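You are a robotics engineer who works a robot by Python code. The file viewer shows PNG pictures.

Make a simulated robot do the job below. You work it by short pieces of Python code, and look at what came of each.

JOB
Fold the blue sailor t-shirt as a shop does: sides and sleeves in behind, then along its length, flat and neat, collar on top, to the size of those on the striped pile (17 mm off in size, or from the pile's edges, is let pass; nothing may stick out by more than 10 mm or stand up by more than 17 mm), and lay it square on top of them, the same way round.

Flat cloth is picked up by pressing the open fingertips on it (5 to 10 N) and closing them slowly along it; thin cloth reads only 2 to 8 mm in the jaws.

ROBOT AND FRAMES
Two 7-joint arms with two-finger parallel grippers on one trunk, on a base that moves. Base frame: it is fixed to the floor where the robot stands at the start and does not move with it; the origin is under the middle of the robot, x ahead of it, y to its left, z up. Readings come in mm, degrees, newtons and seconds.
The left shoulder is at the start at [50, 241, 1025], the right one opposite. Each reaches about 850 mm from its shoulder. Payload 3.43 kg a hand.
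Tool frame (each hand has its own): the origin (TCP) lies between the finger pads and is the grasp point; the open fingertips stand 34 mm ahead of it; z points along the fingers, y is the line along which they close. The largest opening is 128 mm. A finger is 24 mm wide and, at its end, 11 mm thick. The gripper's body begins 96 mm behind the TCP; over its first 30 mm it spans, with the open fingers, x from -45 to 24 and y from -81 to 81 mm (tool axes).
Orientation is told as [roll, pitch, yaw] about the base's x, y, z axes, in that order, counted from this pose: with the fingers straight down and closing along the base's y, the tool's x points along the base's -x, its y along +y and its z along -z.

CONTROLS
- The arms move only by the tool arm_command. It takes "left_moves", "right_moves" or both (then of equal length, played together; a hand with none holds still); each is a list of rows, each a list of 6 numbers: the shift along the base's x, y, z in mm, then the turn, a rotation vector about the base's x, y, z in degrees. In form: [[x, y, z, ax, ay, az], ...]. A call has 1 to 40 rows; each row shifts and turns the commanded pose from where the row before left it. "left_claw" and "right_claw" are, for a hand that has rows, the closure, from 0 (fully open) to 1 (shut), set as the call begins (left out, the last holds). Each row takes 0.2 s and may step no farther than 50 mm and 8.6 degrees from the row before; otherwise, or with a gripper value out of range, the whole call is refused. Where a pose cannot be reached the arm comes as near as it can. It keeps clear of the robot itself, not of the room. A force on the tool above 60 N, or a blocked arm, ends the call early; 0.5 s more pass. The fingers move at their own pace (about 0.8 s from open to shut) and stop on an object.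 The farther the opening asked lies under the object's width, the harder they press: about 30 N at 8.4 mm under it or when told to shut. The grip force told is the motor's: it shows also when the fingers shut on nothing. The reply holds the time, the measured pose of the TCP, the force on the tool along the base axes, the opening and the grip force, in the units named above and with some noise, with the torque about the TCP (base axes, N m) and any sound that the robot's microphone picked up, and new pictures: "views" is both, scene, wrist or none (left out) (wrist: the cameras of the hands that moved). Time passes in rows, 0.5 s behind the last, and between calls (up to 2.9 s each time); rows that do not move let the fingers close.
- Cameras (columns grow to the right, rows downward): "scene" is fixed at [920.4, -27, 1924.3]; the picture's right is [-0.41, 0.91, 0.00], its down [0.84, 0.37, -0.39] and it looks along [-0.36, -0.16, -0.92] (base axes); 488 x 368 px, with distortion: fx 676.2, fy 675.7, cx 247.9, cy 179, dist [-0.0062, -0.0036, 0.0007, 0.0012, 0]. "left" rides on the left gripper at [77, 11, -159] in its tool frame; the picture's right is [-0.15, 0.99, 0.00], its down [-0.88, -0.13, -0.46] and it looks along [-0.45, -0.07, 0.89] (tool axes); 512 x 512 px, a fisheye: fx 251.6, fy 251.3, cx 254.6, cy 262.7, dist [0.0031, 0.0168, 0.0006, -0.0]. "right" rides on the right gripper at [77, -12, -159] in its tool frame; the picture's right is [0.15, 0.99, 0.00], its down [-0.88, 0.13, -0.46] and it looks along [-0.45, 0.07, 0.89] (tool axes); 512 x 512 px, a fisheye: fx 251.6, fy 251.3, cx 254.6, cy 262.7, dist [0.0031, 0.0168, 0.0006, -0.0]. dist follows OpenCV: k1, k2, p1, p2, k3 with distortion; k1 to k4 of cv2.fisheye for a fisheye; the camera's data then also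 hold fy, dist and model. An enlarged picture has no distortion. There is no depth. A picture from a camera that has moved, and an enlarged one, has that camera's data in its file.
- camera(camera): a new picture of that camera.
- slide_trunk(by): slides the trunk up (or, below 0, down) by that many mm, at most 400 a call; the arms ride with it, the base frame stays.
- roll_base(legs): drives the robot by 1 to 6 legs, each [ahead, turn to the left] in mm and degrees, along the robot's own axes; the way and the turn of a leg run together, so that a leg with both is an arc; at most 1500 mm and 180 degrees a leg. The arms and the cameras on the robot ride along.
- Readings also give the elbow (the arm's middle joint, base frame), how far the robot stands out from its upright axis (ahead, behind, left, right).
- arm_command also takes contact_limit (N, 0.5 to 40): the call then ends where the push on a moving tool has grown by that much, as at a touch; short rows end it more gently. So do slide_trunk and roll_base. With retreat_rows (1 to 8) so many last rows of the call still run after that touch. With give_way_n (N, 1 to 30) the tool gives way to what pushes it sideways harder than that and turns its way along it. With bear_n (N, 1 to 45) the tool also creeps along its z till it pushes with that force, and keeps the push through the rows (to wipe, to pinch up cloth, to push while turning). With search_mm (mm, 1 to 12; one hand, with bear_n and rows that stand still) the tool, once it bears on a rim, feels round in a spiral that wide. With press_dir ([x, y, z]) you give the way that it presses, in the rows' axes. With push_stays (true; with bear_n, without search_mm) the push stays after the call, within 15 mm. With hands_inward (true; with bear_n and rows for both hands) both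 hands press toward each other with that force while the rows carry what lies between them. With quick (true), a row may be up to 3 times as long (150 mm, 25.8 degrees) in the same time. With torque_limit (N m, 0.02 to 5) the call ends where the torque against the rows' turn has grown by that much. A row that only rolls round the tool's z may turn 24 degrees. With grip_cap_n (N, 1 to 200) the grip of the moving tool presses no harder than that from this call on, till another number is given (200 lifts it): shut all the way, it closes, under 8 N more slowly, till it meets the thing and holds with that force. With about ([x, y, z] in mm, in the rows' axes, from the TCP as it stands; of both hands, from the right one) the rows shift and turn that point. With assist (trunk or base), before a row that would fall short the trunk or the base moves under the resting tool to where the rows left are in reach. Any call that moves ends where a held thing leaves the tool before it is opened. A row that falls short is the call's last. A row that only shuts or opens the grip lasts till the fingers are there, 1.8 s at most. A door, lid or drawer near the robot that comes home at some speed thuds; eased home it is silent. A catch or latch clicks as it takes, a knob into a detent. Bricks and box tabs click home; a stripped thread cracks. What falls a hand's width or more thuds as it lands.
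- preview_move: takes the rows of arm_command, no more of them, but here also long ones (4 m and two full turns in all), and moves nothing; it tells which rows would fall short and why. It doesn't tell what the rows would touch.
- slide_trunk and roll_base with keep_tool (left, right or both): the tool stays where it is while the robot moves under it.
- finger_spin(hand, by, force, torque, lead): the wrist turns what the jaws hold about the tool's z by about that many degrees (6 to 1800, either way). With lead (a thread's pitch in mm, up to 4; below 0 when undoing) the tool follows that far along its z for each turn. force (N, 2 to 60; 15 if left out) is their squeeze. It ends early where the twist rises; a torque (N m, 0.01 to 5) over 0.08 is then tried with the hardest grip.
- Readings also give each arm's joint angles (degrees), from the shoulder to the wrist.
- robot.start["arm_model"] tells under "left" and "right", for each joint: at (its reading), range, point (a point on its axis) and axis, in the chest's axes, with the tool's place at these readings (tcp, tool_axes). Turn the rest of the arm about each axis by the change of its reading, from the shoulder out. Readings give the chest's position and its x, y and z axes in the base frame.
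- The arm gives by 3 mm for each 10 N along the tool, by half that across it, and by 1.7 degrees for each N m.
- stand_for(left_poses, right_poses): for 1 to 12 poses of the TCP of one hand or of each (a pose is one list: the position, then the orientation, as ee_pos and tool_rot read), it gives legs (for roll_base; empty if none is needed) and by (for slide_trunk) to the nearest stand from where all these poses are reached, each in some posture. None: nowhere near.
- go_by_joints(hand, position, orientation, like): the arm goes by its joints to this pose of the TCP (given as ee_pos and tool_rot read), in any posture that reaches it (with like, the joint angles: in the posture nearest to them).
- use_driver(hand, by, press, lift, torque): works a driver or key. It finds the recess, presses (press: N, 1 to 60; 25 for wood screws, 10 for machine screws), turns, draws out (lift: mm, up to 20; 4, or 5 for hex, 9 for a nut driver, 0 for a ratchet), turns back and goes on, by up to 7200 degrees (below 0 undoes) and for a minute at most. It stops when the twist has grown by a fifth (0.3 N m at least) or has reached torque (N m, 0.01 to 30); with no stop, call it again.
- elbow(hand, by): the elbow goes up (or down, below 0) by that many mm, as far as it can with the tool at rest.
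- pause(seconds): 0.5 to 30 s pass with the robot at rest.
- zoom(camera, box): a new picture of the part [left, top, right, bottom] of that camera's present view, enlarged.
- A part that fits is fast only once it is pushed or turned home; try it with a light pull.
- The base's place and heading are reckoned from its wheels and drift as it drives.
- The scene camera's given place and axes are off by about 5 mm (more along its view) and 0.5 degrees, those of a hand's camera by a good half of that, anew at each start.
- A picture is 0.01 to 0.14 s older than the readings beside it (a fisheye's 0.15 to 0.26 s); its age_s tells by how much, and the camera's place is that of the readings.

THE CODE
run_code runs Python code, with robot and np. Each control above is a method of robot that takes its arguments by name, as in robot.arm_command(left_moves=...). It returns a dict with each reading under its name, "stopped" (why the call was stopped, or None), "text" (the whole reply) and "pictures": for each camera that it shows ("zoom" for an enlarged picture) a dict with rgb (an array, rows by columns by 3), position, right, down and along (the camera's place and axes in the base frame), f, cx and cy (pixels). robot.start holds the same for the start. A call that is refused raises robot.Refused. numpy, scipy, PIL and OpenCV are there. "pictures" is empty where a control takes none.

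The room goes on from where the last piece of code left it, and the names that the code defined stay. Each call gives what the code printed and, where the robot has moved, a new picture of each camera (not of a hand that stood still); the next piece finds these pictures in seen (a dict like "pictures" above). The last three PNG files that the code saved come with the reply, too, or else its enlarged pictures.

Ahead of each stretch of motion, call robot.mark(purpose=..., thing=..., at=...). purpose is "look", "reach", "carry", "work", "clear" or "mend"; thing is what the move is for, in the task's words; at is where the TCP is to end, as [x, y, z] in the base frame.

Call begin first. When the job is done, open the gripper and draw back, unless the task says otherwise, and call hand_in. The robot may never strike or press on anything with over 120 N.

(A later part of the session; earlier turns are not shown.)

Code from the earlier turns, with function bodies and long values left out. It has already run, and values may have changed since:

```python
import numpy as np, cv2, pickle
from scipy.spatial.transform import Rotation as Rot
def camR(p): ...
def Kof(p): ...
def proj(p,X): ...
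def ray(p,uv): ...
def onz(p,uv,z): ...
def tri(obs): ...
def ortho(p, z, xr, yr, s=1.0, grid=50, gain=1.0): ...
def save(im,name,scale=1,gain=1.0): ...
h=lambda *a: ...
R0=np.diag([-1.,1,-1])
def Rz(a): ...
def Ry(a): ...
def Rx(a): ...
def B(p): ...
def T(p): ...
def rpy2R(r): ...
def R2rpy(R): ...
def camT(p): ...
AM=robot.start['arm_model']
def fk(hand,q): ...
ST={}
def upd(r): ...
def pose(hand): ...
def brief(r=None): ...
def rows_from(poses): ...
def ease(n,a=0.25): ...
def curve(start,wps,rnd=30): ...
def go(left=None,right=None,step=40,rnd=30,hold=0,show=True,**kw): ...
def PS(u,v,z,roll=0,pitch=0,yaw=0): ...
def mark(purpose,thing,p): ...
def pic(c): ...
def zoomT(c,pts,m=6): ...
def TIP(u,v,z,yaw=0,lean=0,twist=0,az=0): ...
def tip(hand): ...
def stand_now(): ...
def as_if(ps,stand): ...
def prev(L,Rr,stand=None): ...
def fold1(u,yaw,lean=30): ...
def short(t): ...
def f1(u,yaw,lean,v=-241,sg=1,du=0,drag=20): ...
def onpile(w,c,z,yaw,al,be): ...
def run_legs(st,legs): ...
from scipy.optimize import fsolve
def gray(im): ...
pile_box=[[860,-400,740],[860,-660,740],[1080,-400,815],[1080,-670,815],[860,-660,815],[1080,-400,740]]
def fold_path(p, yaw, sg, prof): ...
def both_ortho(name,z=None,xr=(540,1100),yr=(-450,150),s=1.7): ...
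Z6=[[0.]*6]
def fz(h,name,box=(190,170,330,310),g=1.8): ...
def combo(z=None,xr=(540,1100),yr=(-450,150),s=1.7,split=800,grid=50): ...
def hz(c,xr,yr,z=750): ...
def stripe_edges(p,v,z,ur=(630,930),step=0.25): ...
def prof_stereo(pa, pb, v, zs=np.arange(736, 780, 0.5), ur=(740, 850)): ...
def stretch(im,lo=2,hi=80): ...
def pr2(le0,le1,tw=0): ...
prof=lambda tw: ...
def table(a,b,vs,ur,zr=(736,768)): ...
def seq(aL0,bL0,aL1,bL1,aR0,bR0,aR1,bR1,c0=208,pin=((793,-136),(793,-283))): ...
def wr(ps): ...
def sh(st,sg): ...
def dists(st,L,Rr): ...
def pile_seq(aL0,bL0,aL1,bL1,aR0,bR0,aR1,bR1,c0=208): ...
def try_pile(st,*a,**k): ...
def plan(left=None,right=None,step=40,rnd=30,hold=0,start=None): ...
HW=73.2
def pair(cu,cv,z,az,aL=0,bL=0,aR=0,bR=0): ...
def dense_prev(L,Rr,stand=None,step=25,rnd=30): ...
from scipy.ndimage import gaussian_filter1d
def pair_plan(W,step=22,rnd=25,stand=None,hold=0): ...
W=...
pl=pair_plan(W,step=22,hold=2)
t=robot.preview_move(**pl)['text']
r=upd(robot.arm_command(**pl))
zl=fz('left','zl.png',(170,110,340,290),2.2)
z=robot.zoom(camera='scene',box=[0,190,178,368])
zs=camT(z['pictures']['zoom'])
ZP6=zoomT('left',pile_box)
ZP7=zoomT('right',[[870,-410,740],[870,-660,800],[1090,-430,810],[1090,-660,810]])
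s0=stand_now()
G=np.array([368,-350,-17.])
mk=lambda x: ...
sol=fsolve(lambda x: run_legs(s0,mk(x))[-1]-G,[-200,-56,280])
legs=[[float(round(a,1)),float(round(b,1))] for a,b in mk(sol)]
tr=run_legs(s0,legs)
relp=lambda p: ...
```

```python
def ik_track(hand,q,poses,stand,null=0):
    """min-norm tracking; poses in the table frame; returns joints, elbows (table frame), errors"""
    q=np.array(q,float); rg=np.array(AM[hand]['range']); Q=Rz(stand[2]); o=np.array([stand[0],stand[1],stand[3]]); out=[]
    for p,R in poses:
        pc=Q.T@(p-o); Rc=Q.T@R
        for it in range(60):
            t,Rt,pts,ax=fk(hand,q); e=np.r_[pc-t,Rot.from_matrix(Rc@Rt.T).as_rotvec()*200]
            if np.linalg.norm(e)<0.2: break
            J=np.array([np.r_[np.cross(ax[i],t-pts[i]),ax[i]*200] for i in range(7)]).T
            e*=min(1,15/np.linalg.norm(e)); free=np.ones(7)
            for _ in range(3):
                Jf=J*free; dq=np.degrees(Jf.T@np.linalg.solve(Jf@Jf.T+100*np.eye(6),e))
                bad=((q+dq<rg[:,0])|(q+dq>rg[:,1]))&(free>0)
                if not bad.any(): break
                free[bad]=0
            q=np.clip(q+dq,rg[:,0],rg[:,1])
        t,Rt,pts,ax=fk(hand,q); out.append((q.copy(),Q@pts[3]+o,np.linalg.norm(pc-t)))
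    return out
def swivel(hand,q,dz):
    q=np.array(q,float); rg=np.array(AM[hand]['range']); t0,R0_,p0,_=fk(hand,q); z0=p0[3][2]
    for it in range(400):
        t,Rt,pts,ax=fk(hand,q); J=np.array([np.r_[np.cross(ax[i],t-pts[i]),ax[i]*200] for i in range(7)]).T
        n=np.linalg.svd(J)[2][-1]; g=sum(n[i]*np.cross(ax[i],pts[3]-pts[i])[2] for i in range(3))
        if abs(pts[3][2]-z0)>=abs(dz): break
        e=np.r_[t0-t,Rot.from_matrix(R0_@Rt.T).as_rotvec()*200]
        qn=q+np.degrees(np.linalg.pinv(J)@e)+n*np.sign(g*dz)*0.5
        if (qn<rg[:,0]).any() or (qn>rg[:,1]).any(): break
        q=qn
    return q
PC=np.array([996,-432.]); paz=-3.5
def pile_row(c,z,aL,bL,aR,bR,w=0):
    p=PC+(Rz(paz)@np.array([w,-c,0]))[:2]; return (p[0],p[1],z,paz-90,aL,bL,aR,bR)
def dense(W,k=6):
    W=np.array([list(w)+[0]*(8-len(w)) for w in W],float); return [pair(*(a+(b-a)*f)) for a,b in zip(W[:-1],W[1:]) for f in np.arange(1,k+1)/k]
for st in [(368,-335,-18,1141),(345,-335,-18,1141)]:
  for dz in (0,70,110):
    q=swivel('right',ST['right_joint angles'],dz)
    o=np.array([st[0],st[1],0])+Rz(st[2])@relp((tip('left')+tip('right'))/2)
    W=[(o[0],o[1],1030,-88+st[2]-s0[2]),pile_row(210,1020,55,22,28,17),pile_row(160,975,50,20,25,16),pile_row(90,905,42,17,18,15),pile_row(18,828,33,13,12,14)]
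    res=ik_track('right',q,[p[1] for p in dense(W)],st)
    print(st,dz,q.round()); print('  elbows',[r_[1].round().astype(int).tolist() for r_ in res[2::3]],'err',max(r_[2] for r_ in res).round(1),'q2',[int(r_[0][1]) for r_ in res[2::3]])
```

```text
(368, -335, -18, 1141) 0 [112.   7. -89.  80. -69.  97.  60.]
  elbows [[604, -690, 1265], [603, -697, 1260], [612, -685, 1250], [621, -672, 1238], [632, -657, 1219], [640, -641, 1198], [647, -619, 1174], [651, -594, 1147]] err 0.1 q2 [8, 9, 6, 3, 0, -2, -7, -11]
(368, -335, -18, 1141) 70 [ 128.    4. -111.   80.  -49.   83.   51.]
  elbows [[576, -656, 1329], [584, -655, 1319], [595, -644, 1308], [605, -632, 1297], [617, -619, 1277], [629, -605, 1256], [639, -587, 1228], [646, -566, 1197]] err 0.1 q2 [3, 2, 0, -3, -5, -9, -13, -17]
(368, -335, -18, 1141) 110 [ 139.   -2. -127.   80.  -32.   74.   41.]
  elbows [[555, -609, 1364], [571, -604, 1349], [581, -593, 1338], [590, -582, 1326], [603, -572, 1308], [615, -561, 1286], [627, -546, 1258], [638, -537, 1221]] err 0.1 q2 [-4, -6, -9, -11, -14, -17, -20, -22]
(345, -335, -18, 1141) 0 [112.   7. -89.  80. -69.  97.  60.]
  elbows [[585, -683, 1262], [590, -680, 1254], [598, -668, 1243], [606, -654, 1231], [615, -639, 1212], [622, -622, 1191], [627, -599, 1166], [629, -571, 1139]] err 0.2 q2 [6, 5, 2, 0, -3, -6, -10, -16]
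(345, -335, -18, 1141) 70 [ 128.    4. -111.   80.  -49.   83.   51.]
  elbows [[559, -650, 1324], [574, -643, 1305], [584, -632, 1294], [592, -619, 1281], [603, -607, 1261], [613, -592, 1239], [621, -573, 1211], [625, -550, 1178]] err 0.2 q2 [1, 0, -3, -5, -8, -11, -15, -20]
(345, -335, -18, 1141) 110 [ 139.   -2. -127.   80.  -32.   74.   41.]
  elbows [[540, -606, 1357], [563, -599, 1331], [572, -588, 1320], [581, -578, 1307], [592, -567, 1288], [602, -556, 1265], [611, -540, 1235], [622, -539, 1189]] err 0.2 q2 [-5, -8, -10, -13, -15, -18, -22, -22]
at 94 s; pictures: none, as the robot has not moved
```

```python
tgt=pair(*pile_row(210,1020,55,22,28,17))[0][0]
mark('carry','blue sailor t-shirt',tgt)
r=upd(robot.elbow(hand='right',by=88)); brief(r); print(tip('left'),tip('right'))
s0=stand_now(); G=np.array([366,-332,-18.])
mk=lambda x:[[-70,41],[x[0],0],[0,x[1]],[x[2],8]]
sol=fsolve(lambda x: run_legs(s0,mk(x))[-1]-G,[-200,-56,280]); legs=[[float(round(a,1)),float(round(b,1))] for a,b in mk(sol)]; print(legs)
tr=run_legs(s0,legs); p=relp(T(ST['right_elbow'])); q=np.array([np.array([u,v,0])+Rz(h)@p for u,v,h in tr]); print('elbow min v',q[:,1].min()); assert q[:,1].min()>-655
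r=upd(robot.roll_base(legs=legs)); brief(r); print(tip('left'),tip('right'))
```

```text
l uvz [ 908.3 -206.3 1063.8] rpy [   0.    -0.2 -178.1] F [-1.3  1.   0.2] w 6.5 gf 26.3 elb [ 731.   25. 1227.] q [106.   5. -87.  47. -81. 104.  58.]
r uvz [ 762.6 -212.1 1064.2] rpy [ 1.000e-01 -2.000e-01 -1.778e+02] F [ 0.4 -1.  -2. ] w 5.2 gf 22.6 elb [ 559. -427. 1348.] q [ 133.    1. -118.   80.  -42.   78.   47.]
base [ 336.4 -138.4] -13.1 chest z 1142.1 out [670.0, 280.0, 310.0, 300.0] t 95.2
[ 908.17714571 -206.31355088 1029.80020714] [ 762.51291683 -212.20461431 1030.20025892]
[[-70.0, 41.0], [-176.2, 0.0], [0.0, -53.9], [273.3, 8.0]]
elbow min v -638.801616241959
STOPPED: stopped in leg 4: the robot was blocked (trunk on something outside, left, 0.74 m up); the commanded pose is now the measured one
l uvz [ 912.1 -444.3 1064.4] rpy [  0.2   0.  176.5] F [-0.8  1.4  0.4] w 6.2 gf 25.7 elb [ 758. -197. 1227.] q [106.   5. -87.  47. -81. 104.  58.]
r uvz [ 766.7 -436.1 1063.3] rpy [ 1.000e-01 -2.000e-01  1.767e+02] F [ 0.7 -1.5 -1.6] w 5.0 gf 22.1 elb [ 545. -632. 1347.] q [ 133.    2. -118.   80.  -42.   78.   47.]
base [ 347.5 -325.2] -18.3 chest z 1142.1 out [670.0, 280.0, 310.0, 300.0] t 104.5
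[ 912.06298178 -444.42304184 1030.40020714] [ 766.56897039 -436.12941974 1029.30025892]
at 105 s; pictures: scene, right, left
```

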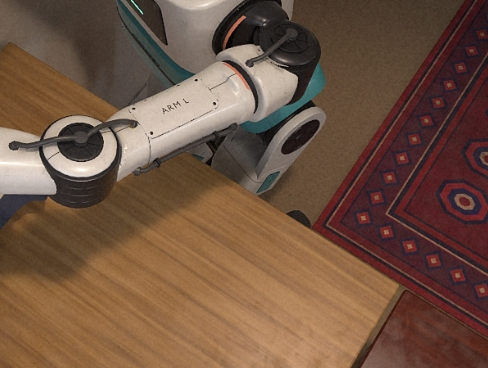

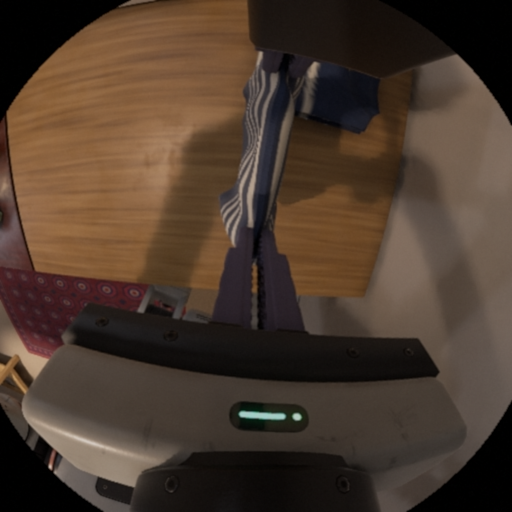

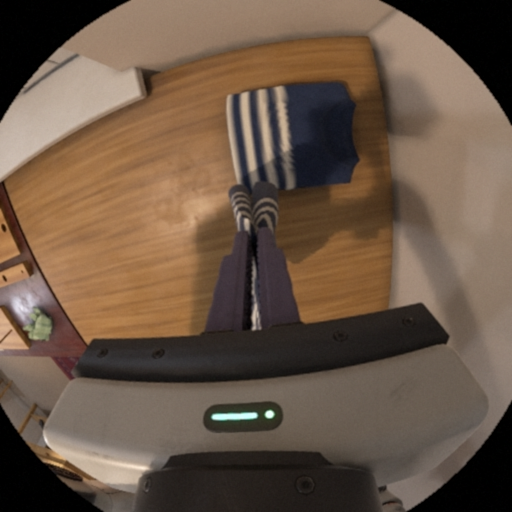

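```python
print(r['text'])
pr_=pic('right'); pl_=pic('left')
save(ortho(pr_,739,(380,800),(-800,0),1.2,50,gain=1.6),'o1.png')
ZP8=zoomT('left',pile_box); save(ortho(ZP8,798,(850,1140),(-700,-370),3,20,gain=1.6),'o2.png')
z=robot.zoom(camera='scene',box=[140,40,340,240]); save(z['pictures']['zoom']['rgb'],'z3.png',2,gain=1.4)
print(ZP8['position'])
```

```text
time: 104.5
left_ee_pos: [822.1, -594.5, 1064.4]
left_tool_rot: [0.2, 0.0, 166.6]
left_contact_force: [-0.5, 1.5, 0.4]
left_moment: [-0.16, -0.06, 0.25]
left_gripper_width: 6.2
left_grasp_force: 25.7
left_joint angles: [105.6, 5.1, -87.1, 47.2, -81.2, 103.5, 58.5]
left_elbow: [713.0, -324.0, 1227.0]
right_ee_pos: [680.3, -561.4, 1063.3]
right_tool_rot: [0.1, -0.2, 166.8]
right_contact_force: [0.4, -1.6, -1.6]
right_moment: [0.19, 0.02, -0.11]
right_gripper_width: 5.0
right_grasp_force: 22.1
right_joint angles: [133.1, 1.5, -118.1, 80.3, -41.7, 78.2, 47.1]
right_elbow: [428.0, -716.0, 1347.0]
the trunk leant on something, up to 44 N
trunk travel left (down, up): [-313.0, 88.0]
robot x, y, heading: [286.4, -380.1, -28.2]
stands out: [670.0, 280.0, 310.0, 300.0]
chest position: [287.9, -377.6, 1142.1]
chest axes: [[0.8809, -0.4732, 0.0001], [0.4732, 0.8809, -0.0001], [0.0, 0.0002, 1.0]]
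stops so far: 2
stopped in leg 4: the robot was blocked (trunk on something outside, left, 0.74 m up); the commanded pose is now the measured one
[ 988.93941257 -460.73316384 1223.5       ]
at 106 s; pictures: o1.png, o2.png, z3.png
```

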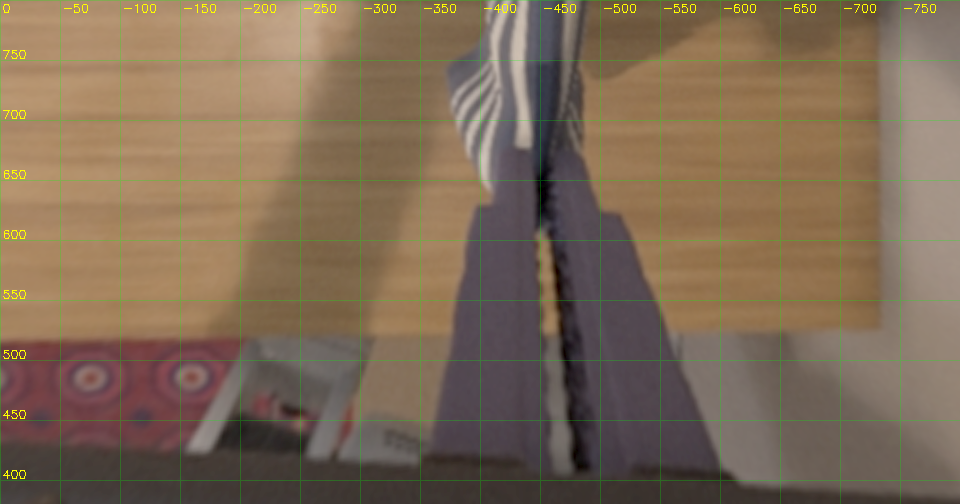

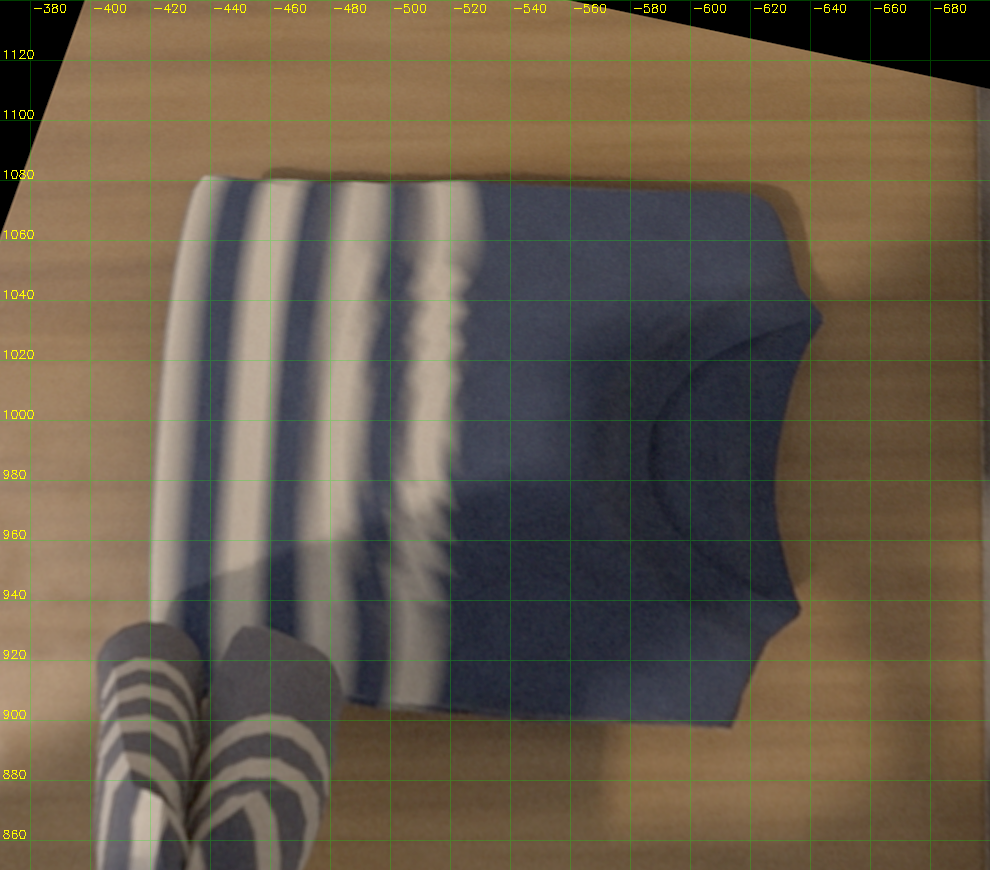

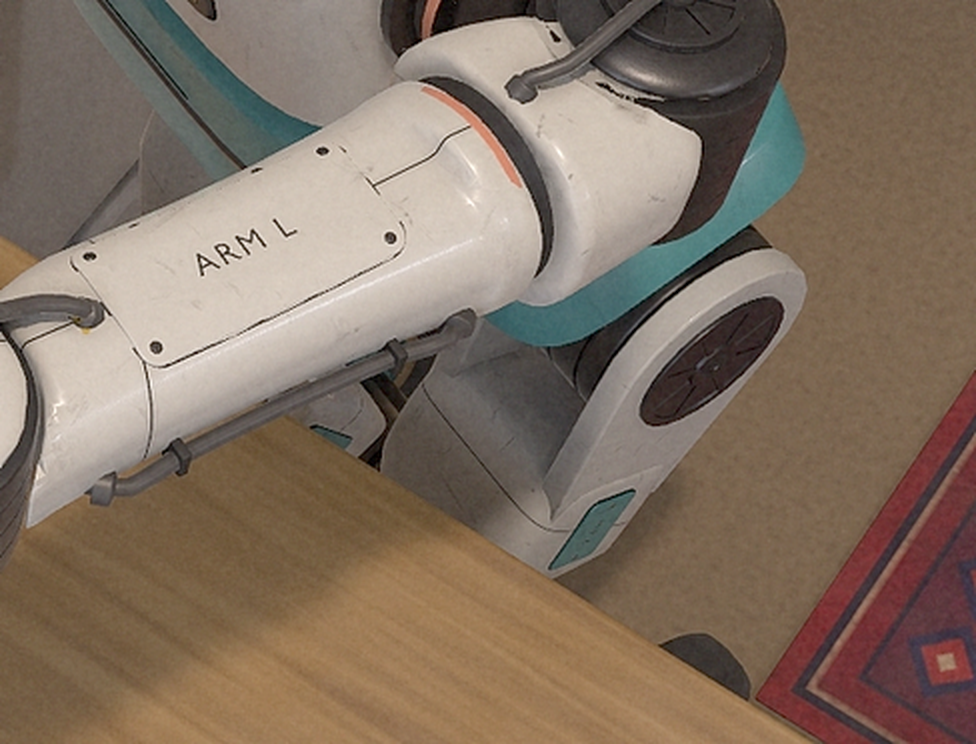

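```python
r=upd(robot.pause(seconds=0.5)); print([l for l in r['text'].split('\n') if 'trunk' in l or 'chest' in l or 'robot x' in l])
# pile in the present frame
for nm,(u,v,zt) in {'collar near':(937,-637,793),'collar far':(1034,-644,793),'fold near':(950,-420,790),'fold far':(1070,-432,790),'hem near':(898,-614,790)}.items():
    o=ZP8['position']; p=np.array([u,v,798.]); print(nm,(o+(p-o)*(zt-o[2])/(798-o[2])).round(1))
zl=fz('left','zl.png',(200,150,310,260),2.2)
def edgeinfo(z_):
    return onz(zl,np.array([[0,0]]),z_)
print(T(ST['chest position']),stand_now())
```

```text
['trunk travel left (down, up): [-313.0, 88.0]', 'robot x, y, heading: [286.5, -380.1, -28.3]', 'chest position: [288.0, -377.8, 1142.1]', 'chest axes: [[0.8806, -0.4739, 0.0], [0.4739, 0.8806, 0.0], [0.0, 0.0, 1.0]]']
collar near [ 936.4 -639.1  793. ]
collar far [1034.5 -646.2  793. ]
fold near [ 949.3 -419.2  790. ]
fold far [1071.5 -431.5  790. ]
hem near [ 896.3 -616.9  790. ]
[ 348.66630002 -322.65872254 1142.1       ] (np.float64(347.5840729595463), np.float64(-325.18236764137873), -18.4, 1142.1)
at 106 s; pictures: scene, zl.png
```

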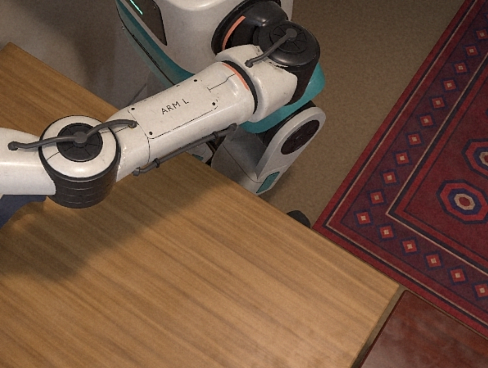

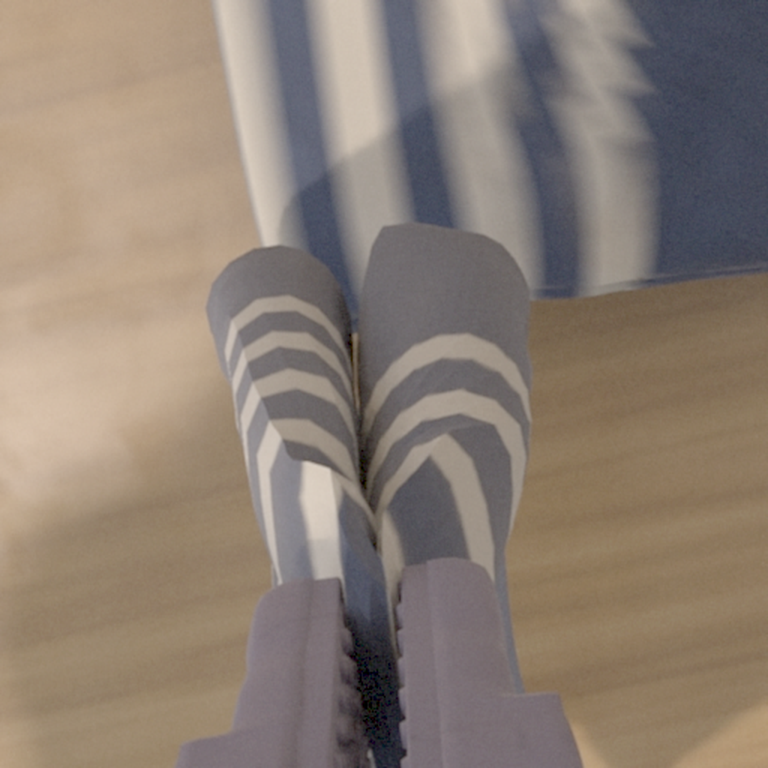

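```python
PC=np.array([997,-422.]); paz=-3.3
def cur_row(a=(0,0,0,0)):
    l,r_=tip('left'),tip('right'); m=(l+r_)/2; d=l-r_
    return (m[0],m[1],m[2],np.degrees(np.arctan2(-d[0],d[1])))+tuple(a)
print(cur_row())
def cat(*pls): return {k:sum([p[k] for p in pls],[]) for k in pls[0]}
def chk(W,step=45):
    pl=pair_plan(W,step=step,rnd=15); n=len(pl['left_moves'])
    return n,(short(robot.preview_move(**pl)['text']) if n<=40 else 'too long')
for c0,aL,bL,aR,bR in [(222,62,24,50,20),(222,62,26,40,20),(235,68,26,50,22),(235,68,28,40,24),(245,70,28,45,24)]:
    W=[cur_row(),pile_row(110,1032,aL*.6,bL*.8,aR*.5,bR*.7,-25),pile_row(c0,1025,aL,bL,aR,bR),pile_row(170,990,aL*.9,bL*.9,aR*.8,bR*.9),pile_row(85,915,45,19,22,17),pile_row(17,822,35,15,12,15)]
    print(c0,aL,bL,aR,bR,chk(W),dists(stand_now(),*zip(*[pair(*w) for w in W])))
```

```text
(np.float64(839.3118771416514), np.float64(-440.8351209970201), np.float64(1029.8002330319514), np.float64(-93.3773887453651), 0, 0, 0, 0)
222 62 24 50 20 (21, 'r[6] the arm would meet the other arm 14.0mm 3.0d') ([574, 562, 580, 570, 561, 575], [492, 553, 529, 544, 553, 574])
222 62 26 40 20 (20, 'r[5, 6] the arm would meet the other arm 12.0mm 2.0d') ([574, 556, 574, 564, 561, 575], [492, 548, 524, 538, 553, 574])
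235 68 26 50 22 (22, 'r[6, 7] the arm would meet the other arm 12.0mm 3.0d') ([574, 549, 576, 560, 561, 575], [492, 547, 516, 536, 553, 574])
235 68 28 40 24 (21, 'every row is in reach') ([574, 543, 570, 554, 561, 575], [492, 535, 502, 521, 553, 574])
245 70 28 45 24 (22, 'every row is in reach') ([574, 541, 575, 553, 561, 575], [492, 538, 502, 524, 553, 574])
at 106 s; pictures: scene
```

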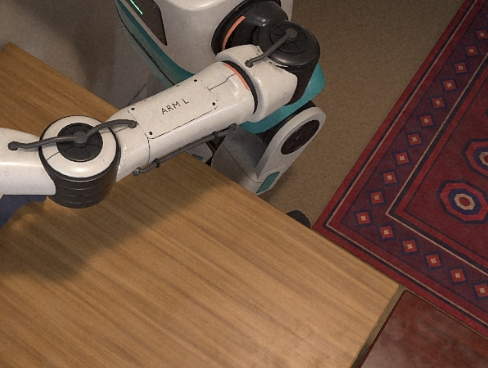

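```python
def elb(W):
    P=dense(W,4); a=ik_track('right',ST['right_joint angles'],[p[1] for p in P],stand_now()); b=ik_track('left',ST['left_joint angles'],[p[0] for p in P],stand_now())
    return round(min(x[1][1] for x in a)),round(min(x[0][3] for x in b))
for c0,aL,bL,aR,bR,e in [(228,62,23,45,23,(35,12,12,13)),(228,65,23,50,24,(38,12,15,14)),(232,66,24,50,25,(40,13,18,16)),(232,66,24,55,25,(45,12,20,18))]:
    W=[cur_row(),pile_row(110,1032,aL*.55,bL*.75,aR*.5,bR*.8,-30),pile_row(c0,1027,aL,bL,aR,bR),pile_row(170,990,aL*.9,bL*.88,aR*.8,bR*.88),pile_row(85,915,(aL+e[0])/2-3,(bL+e[1])/2-2,(aR+e[2])/2-5,(bR+e[3])/2-2),pile_row(17,822,*e),pile_row(-8,836,*e)]
    print(c0,aL,bL,aR,bR,e,chk(W,30),dists(stand_now(),*zip(*[pair(*w) for w in W])),elb(W))
```

```text
228 62 23 45 23 (35, 12, 12, 13) (24, "r[23, 24] the arm would meet the robot's b 16.0mm 0.0d") ([574, 571, 585, 574, 574, 587, 579], [492, 526, 511, 531, 559, 583, 591]) (-618, 40)
228 65 23 50 24 (38, 12, 15, 14) (25, "r[23, 24, 25] the arm would meet the robot's b 20.0mm 2.0d") ([574, 568, 583, 572, 572, 586, 578], [492, 525, 509, 530, 561, 584, 593]) (-615, 40)
232 66 24 50 25 (40, 13, 18, 16) (25, "r[23, 24, 25] the arm would meet the robot's b 17.0mm 2.0d") ([574, 564, 581, 568, 567, 581, 574], [492, 521, 503, 526, 557, 582, 591]) (-616, 43)
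232 66 24 55 25 (45, 12, 20, 18) (25, "r[22, 23, 24, 25] the arm would meet the robot's b 9.0mm 1.0d") ([574, 564, 581, 568, 568, 585, 578], [492, 523, 506, 530, 558, 578, 588]) (-613, 41)
at 106 s; pictures: scene
```

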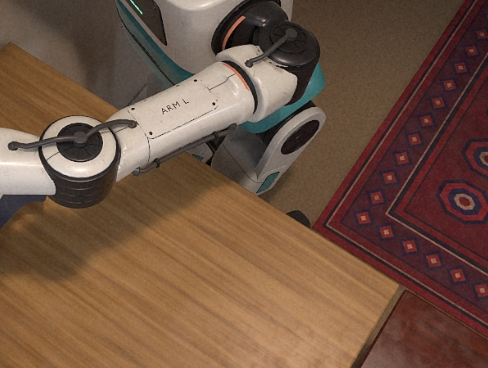

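```python
A0=(64,23,48,24)
W=[cur_row(),pile_row(110,1034,35,17,24,19,-30),pile_row(228,1029,*A0)]
print(chk(W+[pile_row(170,990,57,20,38,21),pile_row(85,915,46,16,24,18),pile_row(17,822,35,13,10,16),pile_row(-6,838,35,13,4,20)],30))
pl=pair_plan(W,step=20,rnd=40,hold=3); t=robot.preview_move(**pl)['text']; print(len(pl['left_moves']),t); assert 'every' in t
mark('carry','blue sailor t-shirt',pair(*W[-1])[0][0])
r=upd(robot.arm_command(**pl)); brief(r); print(tip('left'),tip('right')); print([l for l in r['text'].split('\n') if 'lean' in l or 'sound' in l])
```

```text
(25, 'every row is in reach')
20 every row is in reach
l uvz [1044.9 -624.8 1041.7] rpy [  65.9   10.  -162.5] F [3.  4.4 2.5] w 5.8 gf 24.3 elb [ 768. -199. 1107.] q [ 82.   5. -70.  42. -84.  34.  51.]
r uvz [ 898.9 -621.9 1049.8] rpy [  50.4   15.6 -165.1] F [ 4.7 -0.4 -0.8] w 5.0 gf 22.1 elb [ 584. -622. 1297.] q [ 122.   -3. -128.   75.  -96.   85.   44.]
base [ 347.6 -325.2] -18.4 chest z 1142.0 out [790.0, 280.0, 320.0, 300.0] t 110.5
[1056.50514893 -653.63395112 1028.02768189] [ 911.27852778 -645.72986035 1028.92594051]
[]
at 111 s; pictures: scene, right, left
```

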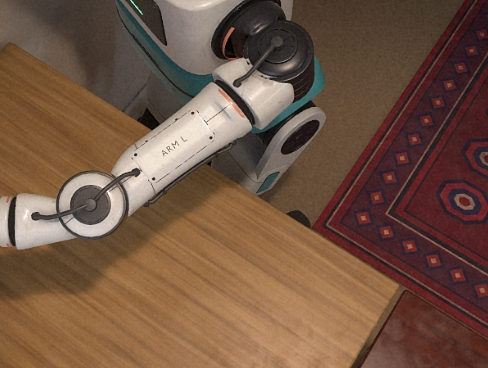

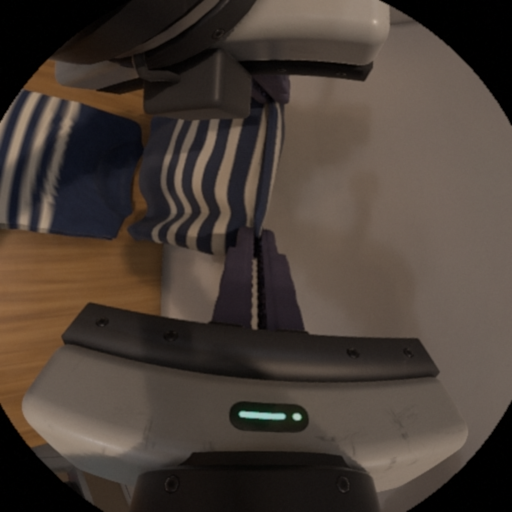

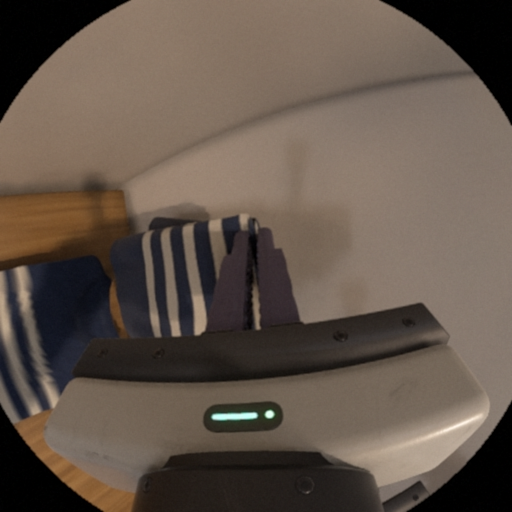

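```python
zl=fz('left','zl.png',(70,190,280,360),2.2); zr=fz('right','zr.png',(90,90,300,270),2.2)
print(zl['position'],zr['position'])
save(ortho(pic('right'),838,(840,1140),(-760,-460),3,20,gain=2),'o1.png')
```

```text
[1063.03821243 -471.75758491 1129.6       ] [ 913.19937125 -484.50912102 1159.1       ]
at 114 s; pictures: zl.png, zr.png, o1.png
```

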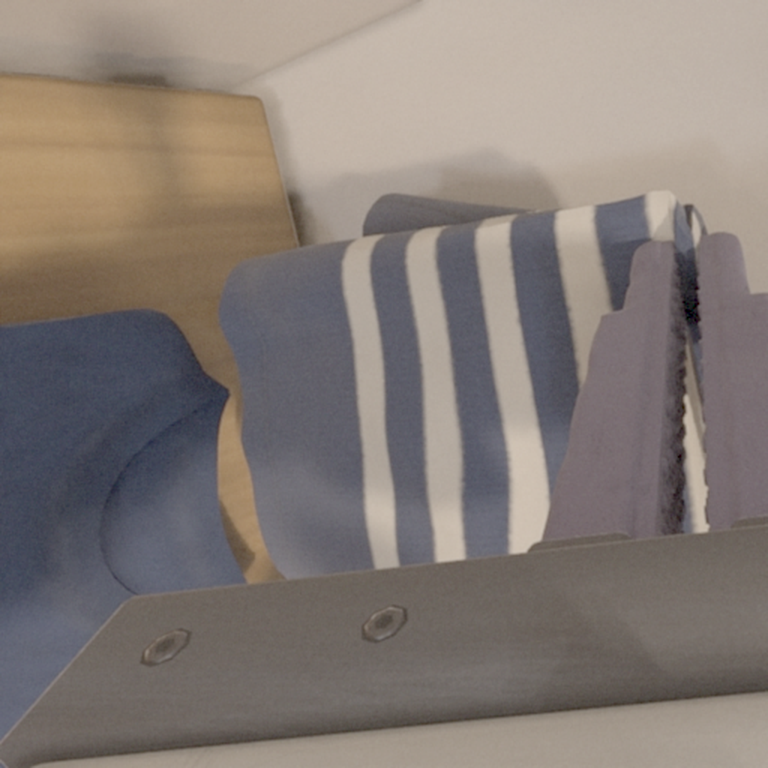

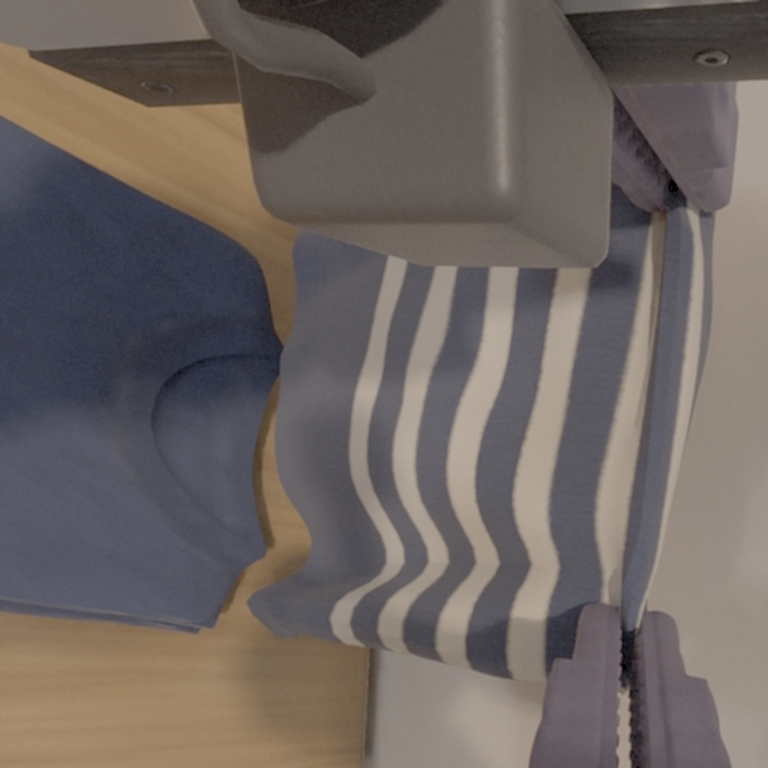

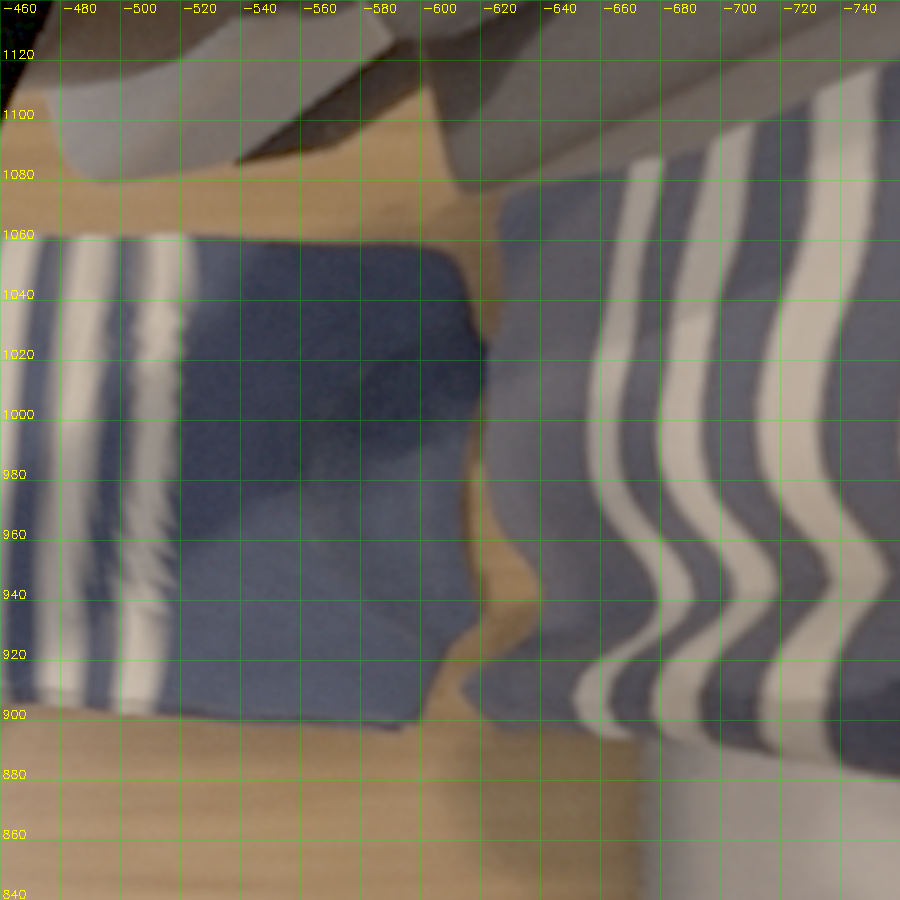

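```python
tl=tip('left')
for nm,px in (('collar-half corner',(378,200)),('hem corner',(225,285)),('hem corner b',(245,258))):
    for z_ in (830,845,860,880,900):
        p=onz(zl,np.array(px)/1.5,z_); print(nm,z_,p.round(),np.linalg.norm(p-tl).round())
print('table corner',onz(zl,np.array([262,97])/1.5,739),'edge',onz(zl,np.array([298,245])/1.5,739),onz(zr,np.array([368,700])/1.5,739))
print('pile tips',onz(zl,np.array([229,394])/1.5,793),onz(zr,np.array([266,556])/1.5,793))
zl2=fz('left','zl.png',(120,190,230,290),2.4)
```

```text
collar-half corner 830 [1111. -715.  830.] 214.0
collar-half corner 845 [1108. -703.  845.] 196.0
collar-half corner 860 [1106. -691.  860.] 179.0
collar-half corner 880 [1103. -674.  880.] 156.0
collar-half corner 900 [1100. -658.  900.] 135.0
hem corner 830 [1079. -635.  830.] 200.0
hem corner 845 [1078. -627.  845.] 186.0
hem corner 860 [1077. -619.  860.] 173.0
hem corner 880 [1076. -608.  880.] 156.0
hem corner 900 [1075. -597.  900.] 141.0
hem corner b 830 [1089. -645.  830.] 201.0
hem corner b 845 [1087. -637.  845.] 186.0
hem corner b 860 [1086. -628.  860.] 173.0
hem corner b 880 [1084. -616.  880.] 155.0
hem corner b 900 [1083. -605.  900.] 140.0
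table corner [1183.24341625 -728.02080429  739.        ] edge [1101.11489727 -729.11332086  739.        ] [ 850.34783594 -734.53593847  739.        ]
pile tips [1033.47002419 -645.9712457   793.        ] [ 934.46062022 -640.15951921  793.        ]
at 117 s; pictures: zl.png
```

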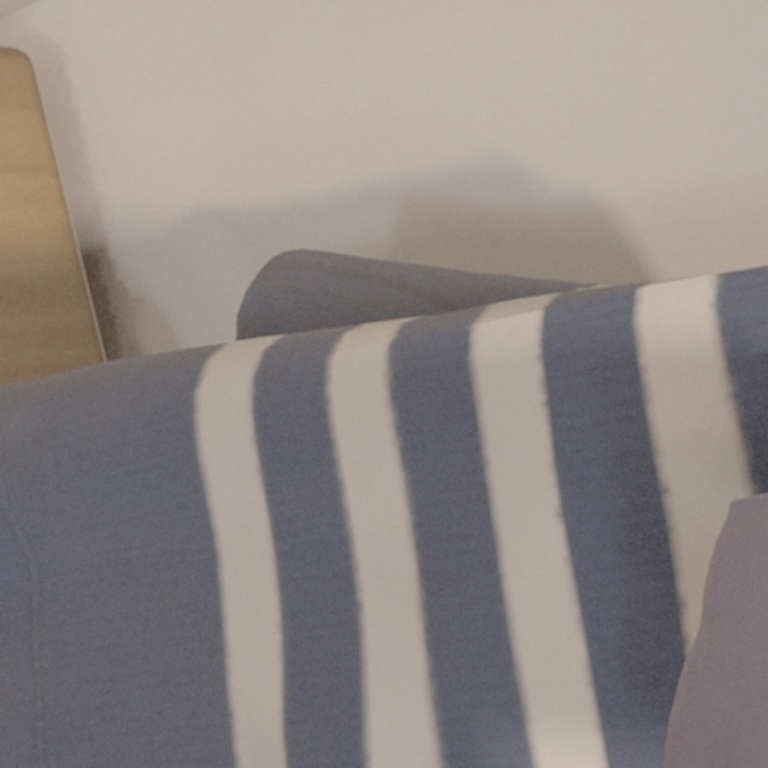

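```python
def TIP2(u,v,z,yaw,al,be,k,az):
    R=Rz(az)@Ry(-be*k)@Rx(-al)@Ry(-be*(1-k))@Rz(yaw)@R0
    return (np.array([u,v,z],float)-34*R[:,2],R)
def pair(cu,cv,z,az,aL=0,bL=0,aR=0,bR=0,k=0):
    d=(Rz(az)@np.array([0,HW,0]))[:2]
    return TIP2(cu+d[0],cv+d[1],z,180,aL,bL,k,az+90),TIP2(cu-d[0],cv-d[1],z,-180,aR,bR,k,az+90)
NP=9
def pair_plan(W,step=22,rnd=25,hold=0):
    W=np.array([list(w)+[0]*(NP-len(w)) for w in W],float)
    d=[max(np.linalg.norm(b[:3]-a[:3]),np.abs(b[3:8]-a[3:8]).max()*step/6.0,abs(b[8]-a[8])*20*step/6,1e-3) for a,b in zip(W[:-1],W[1:])]
    c=np.concatenate([[0],np.cumsum(d)]); Lc=c[-1]; s=np.linspace(0,Lc,600)
    D=np.stack([np.interp(s,c,W[:,k]) for k in range(NP)],1)
    E=np.concatenate([2*D[0]-D[:0:-1],D,2*D[-1]-D[-2::-1]]); D=gaussian_filter1d(E,min(rnd/2/(Lc/599),120),axis=0)[599:1199]
    n=max(1,int(np.ceil(Lc/step)))
    while True:
        e=ease(n,min(0.25,3.5/n)) if n>2 else np.linspace(0,1,n+1)
        if np.diff(e).max()*Lc<=step: break
        n+=1
    P=[pair(*[np.interp(x*Lc,s,D[:,k]) for k in range(NP)]) for x in e[1:]]
    return {'left_moves':rows_from([pose('left')]+[p[0] for p in P])+Z6*hold,'right_moves':rows_from([pose('right')]+[p[1] for p in P])+Z6*hold}
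def prow(c,z,aL,bL,aR,bR,k=0,w=0,da=0):
    p=PC+(Rz(paz)@np.array([w,-c,0]))[:2]; return (p[0],p[1],z,paz-90+da,aL,bL,aR,bR,k)
W0=prow(228,1029,*A0)
for mid in ([prow(207,985,62,18,42,19,0,-6),prow(150,950,55,17,32,18,.25,-6),prow(85,895,42,19,20,18,.7,-4),prow(35,845,34,17,12,17,1,-1),prow(17,822,33,16,10,17,1)],):
    W=[W0]+mid+[prow(-6,838,33,16,4,20,1)]
    print(chk(W,16),dists(stand_now(),*zip(*[pair(*w) for w in W])))
    for w in W:
        print([round(float(np.degrees(np.arctan2(-p[1][1,0]*np.sign(-p[1][0,0]),abs(p[1][0,0])))-paz),1) for p in pair(*w)],end=' ')
```

```text
(24, 'every row is in reach') ([584, 588, 581, 573, 579, 582, 574], [508, 524, 539, 546, 559, 564, 548])
[20.9, 18.3] [16.0, 13.0] [10.6, 7.4] [4.0, 1.9] [-0.0, 0.0] [-0.0, 0.0] [-0.0, 0.0]
at 120 s; pictures: scene
```

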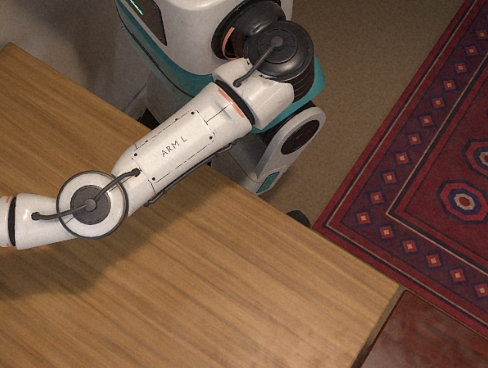

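```python
mid=[prow(207,985,62,16,40,16,0,-6),prow(150,950,55,13.5,30,14,.3,-6),prow(85,895,42,15,18,15,.7,-4),prow(35,845,33,13,10,14,1,-1),prow(17,822,32,13,8,14,1)]
W=[W0]+mid+[prow(-6,838,32,13,3,18,1)]
c_=chk(W,16); print(c_,dists(stand_now(),*zip(*[pair(*w) for w in W]))); assert 'every' in c_[1]
pl=pair_plan(W[:3],step=14,rnd=20,hold=1); t=robot.preview_move(**pl)['text']; assert 'every' in t
mark('carry','blue sailor t-shirt, lay it on the striped pile',pair(*mid[-1])[0][0])
r=upd(robot.arm_command(**pl)); brief(r); print(tip('left'),tip('right'))
zl=fz('left','zl.png',(100,130,360,360),2.2); zr=fz('right','zr.png',(110,50,370,290),2.2)
```

```text
(24, 'every row is in reach') ([584, 595, 595, 586, 593, 592, 584], [508, 536, 554, 555, 567, 572, 554])
l uvz [1050.3 -547.9  969.3] rpy [  56.     9.2 -175.1] F [2.1 3.9 2.9] w 5.8 gf 24.7 elb [ 771. -176. 1090.] q [ 79.   9. -64.  34. -74.  52.  26.]
r uvz [ 901.3 -549.6  978.3] rpy [  31.    12.8 -178.1] F [ 4.6 -0.5 -0.7] w 5.0 gf 21.6 elb [ 612. -598. 1243.] q [ 111.   -9. -121.   59.  -85.   86.   45.]
base [ 347.6 -325.2] -18.4 chest z 1142.0 out [760.0, 280.0, 340.0, 300.0] t 123.3
[1055.77216377 -575.699544    950.5320138 ] [ 908.35094543 -566.90917931  949.88055125]
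at 124 s; pictures: scene, right, left, zl.png, zr.png
```

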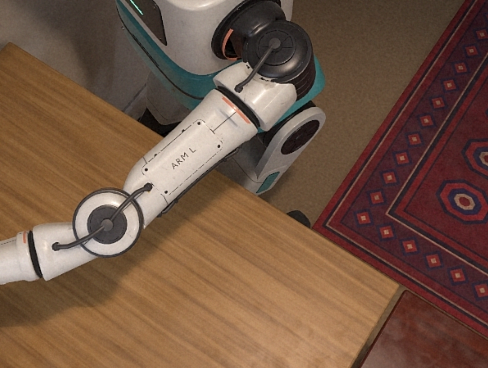

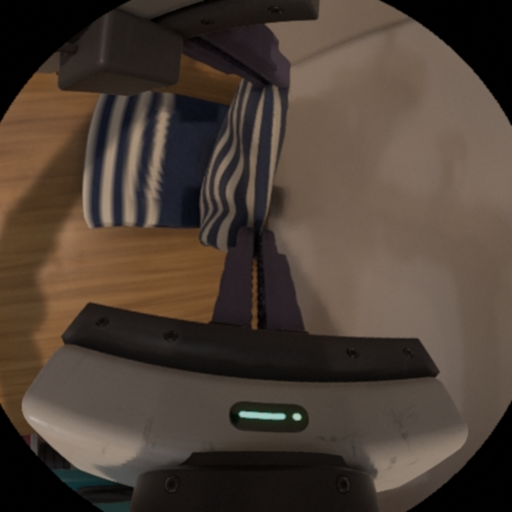

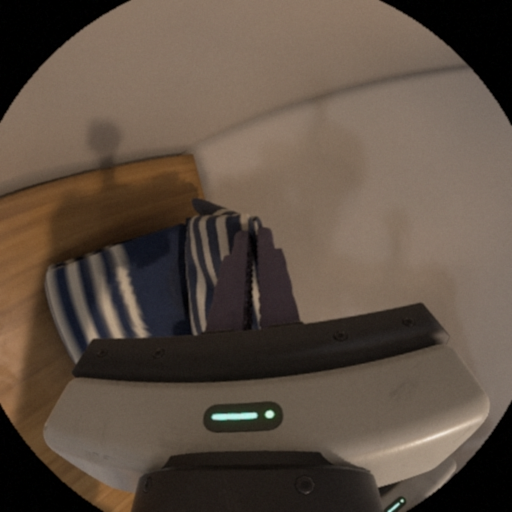

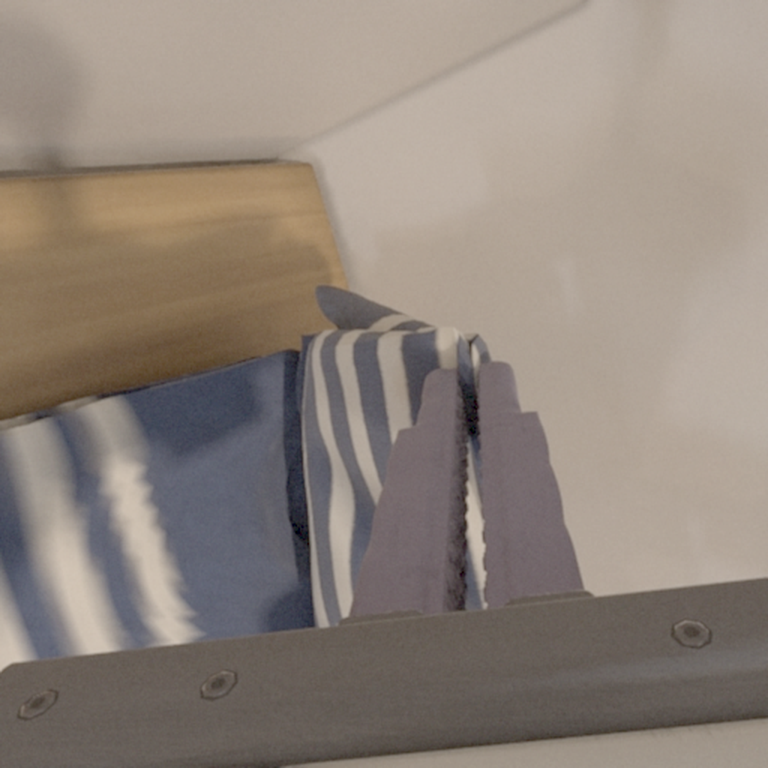

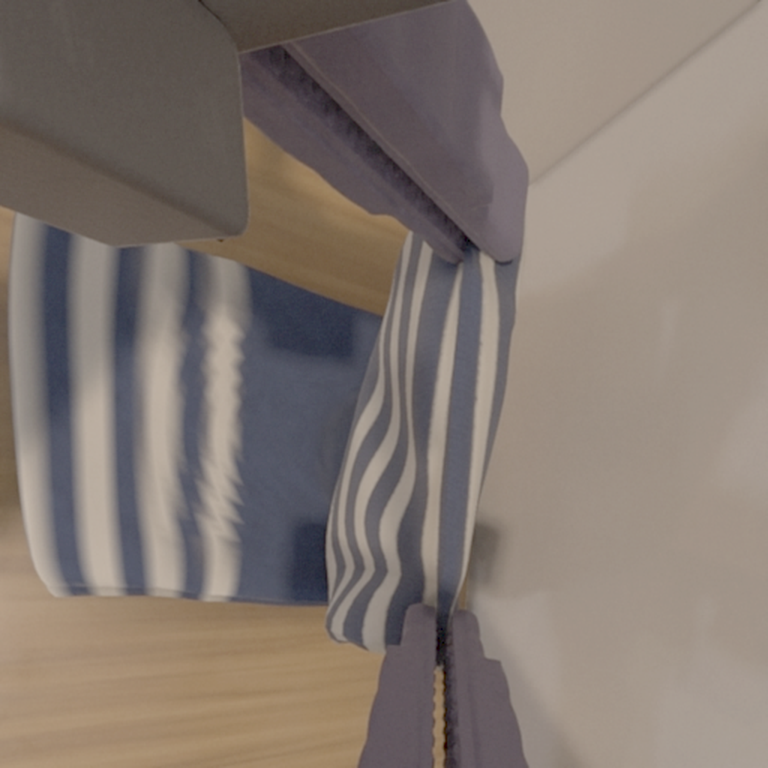

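```python
def pc(p):  # pile coordinates: w (far +), c (toward the collar)
    q=(Rz(-paz)@(np.array([p[0]-PC[0],p[1]-PC[1],0]))); return np.array([q[0],-q[1],p[2]]).round()
tl=tip('left')
for z_ in (780,795,810,825,840): p=onz(zl,np.array([318,288])/1.5,z_); print('corner',pc(p),np.linalg.norm(p-tl).round(),' hem far',pc(onz(zl,np.array([304,337])/1.5,z_)),' hem near',pc(onz(zr,np.array([330,638])/1.5,z_)))
print('pile far edge',pc(onz(zl,np.array([280,352])/1.5,798)),'near',pc(onz(zr,np.array([310,604])/1.5,795)), pc(tl),pc(tip('right')))
zl2=fz('left','zl.png',(160,180,260,260),2.4)
```

```text
corner [120. 238. 780.] 199.0  hem far [ 93. 218. 780.]  hem near [-115.  169.  780.]
corner [119. 225. 795.] 180.0  hem far [ 94. 207. 795.]  hem near [-112.  163.  795.]
corner [118. 213. 810.] 162.0  hem far [ 94. 195. 810.]  hem near [-110.  157.  810.]
corner [117. 200. 825.] 144.0  hem far [ 95. 184. 825.]  hem near [-107.  152.  825.]
corner [116. 188. 840.] 127.0  hem far [ 95. 172. 840.]  hem near [-104.  146.  840.]
pile far edge [ 89. 186. 798.] near [-90. 148. 795.] [ 68. 150. 951.] [-80. 150. 950.]
at 124 s; pictures: zl.png
```

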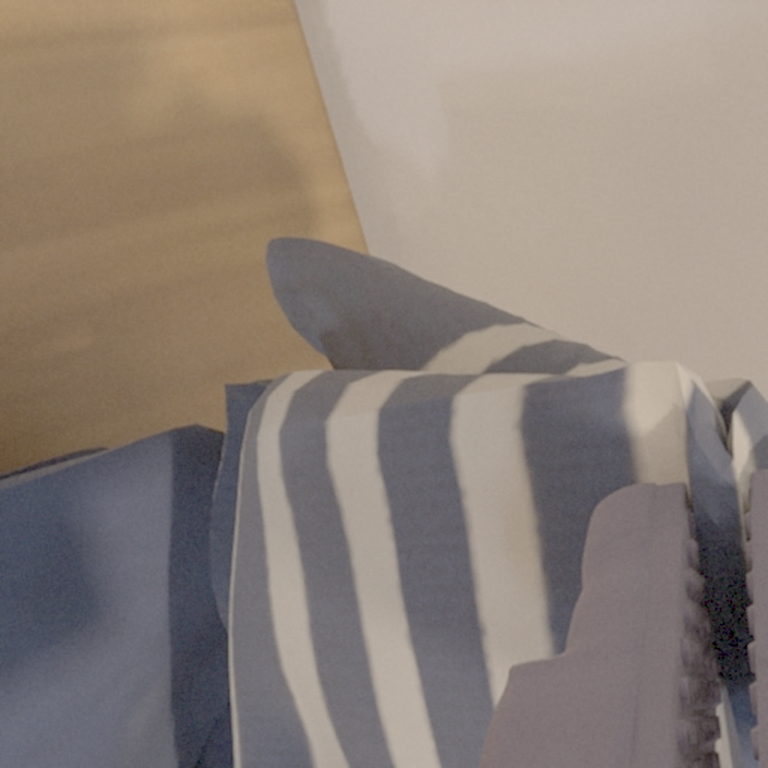

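```python
pl=pair_plan([mid[1],mid[2],prow(60,868,37,13.5,14,14,.9,-3)],step=14,rnd=20,hold=1); t=robot.preview_move(**pl)['text']; assert 'every' in t
r=upd(robot.arm_command(**pl)); brief(r); print(tip('left'),tip('right'))
zl=fz('left','zl.png',(130,130,390,360),2.2); zr=fz('right','zr.png',(150,30,430,290),2.2)
```

```text
l uvz [1058.4 -465.4  894.7] rpy [ 36.9  13.1 177.4] F [2.4 3.5 2.5] w 5.5 gf 24.3 elb [ 775. -150. 1088.] q [ 79.  14. -73.  36. -82.  60.  24.]
r uvz [ 910.6 -469.   899.9] rpy [ 14.   14.  176.8] F [ 2.2 -0.7 -2.4] w 4.8 gf 21.1 elb [ 626. -585. 1193.] q [ 102.  -12. -116.   54.  -84.   75.   51.]
base [ 347.6 -325.2] -18.4 chest z 1142.0 out [750.0, 280.0, 360.0, 300.0] t 126.3
[1063.59972173 -486.03788187  868.21829628] [ 918.10801648 -477.68374325  867.88989092]
at 126 s; pictures: scene, right, left, zl.png, zr.png
```

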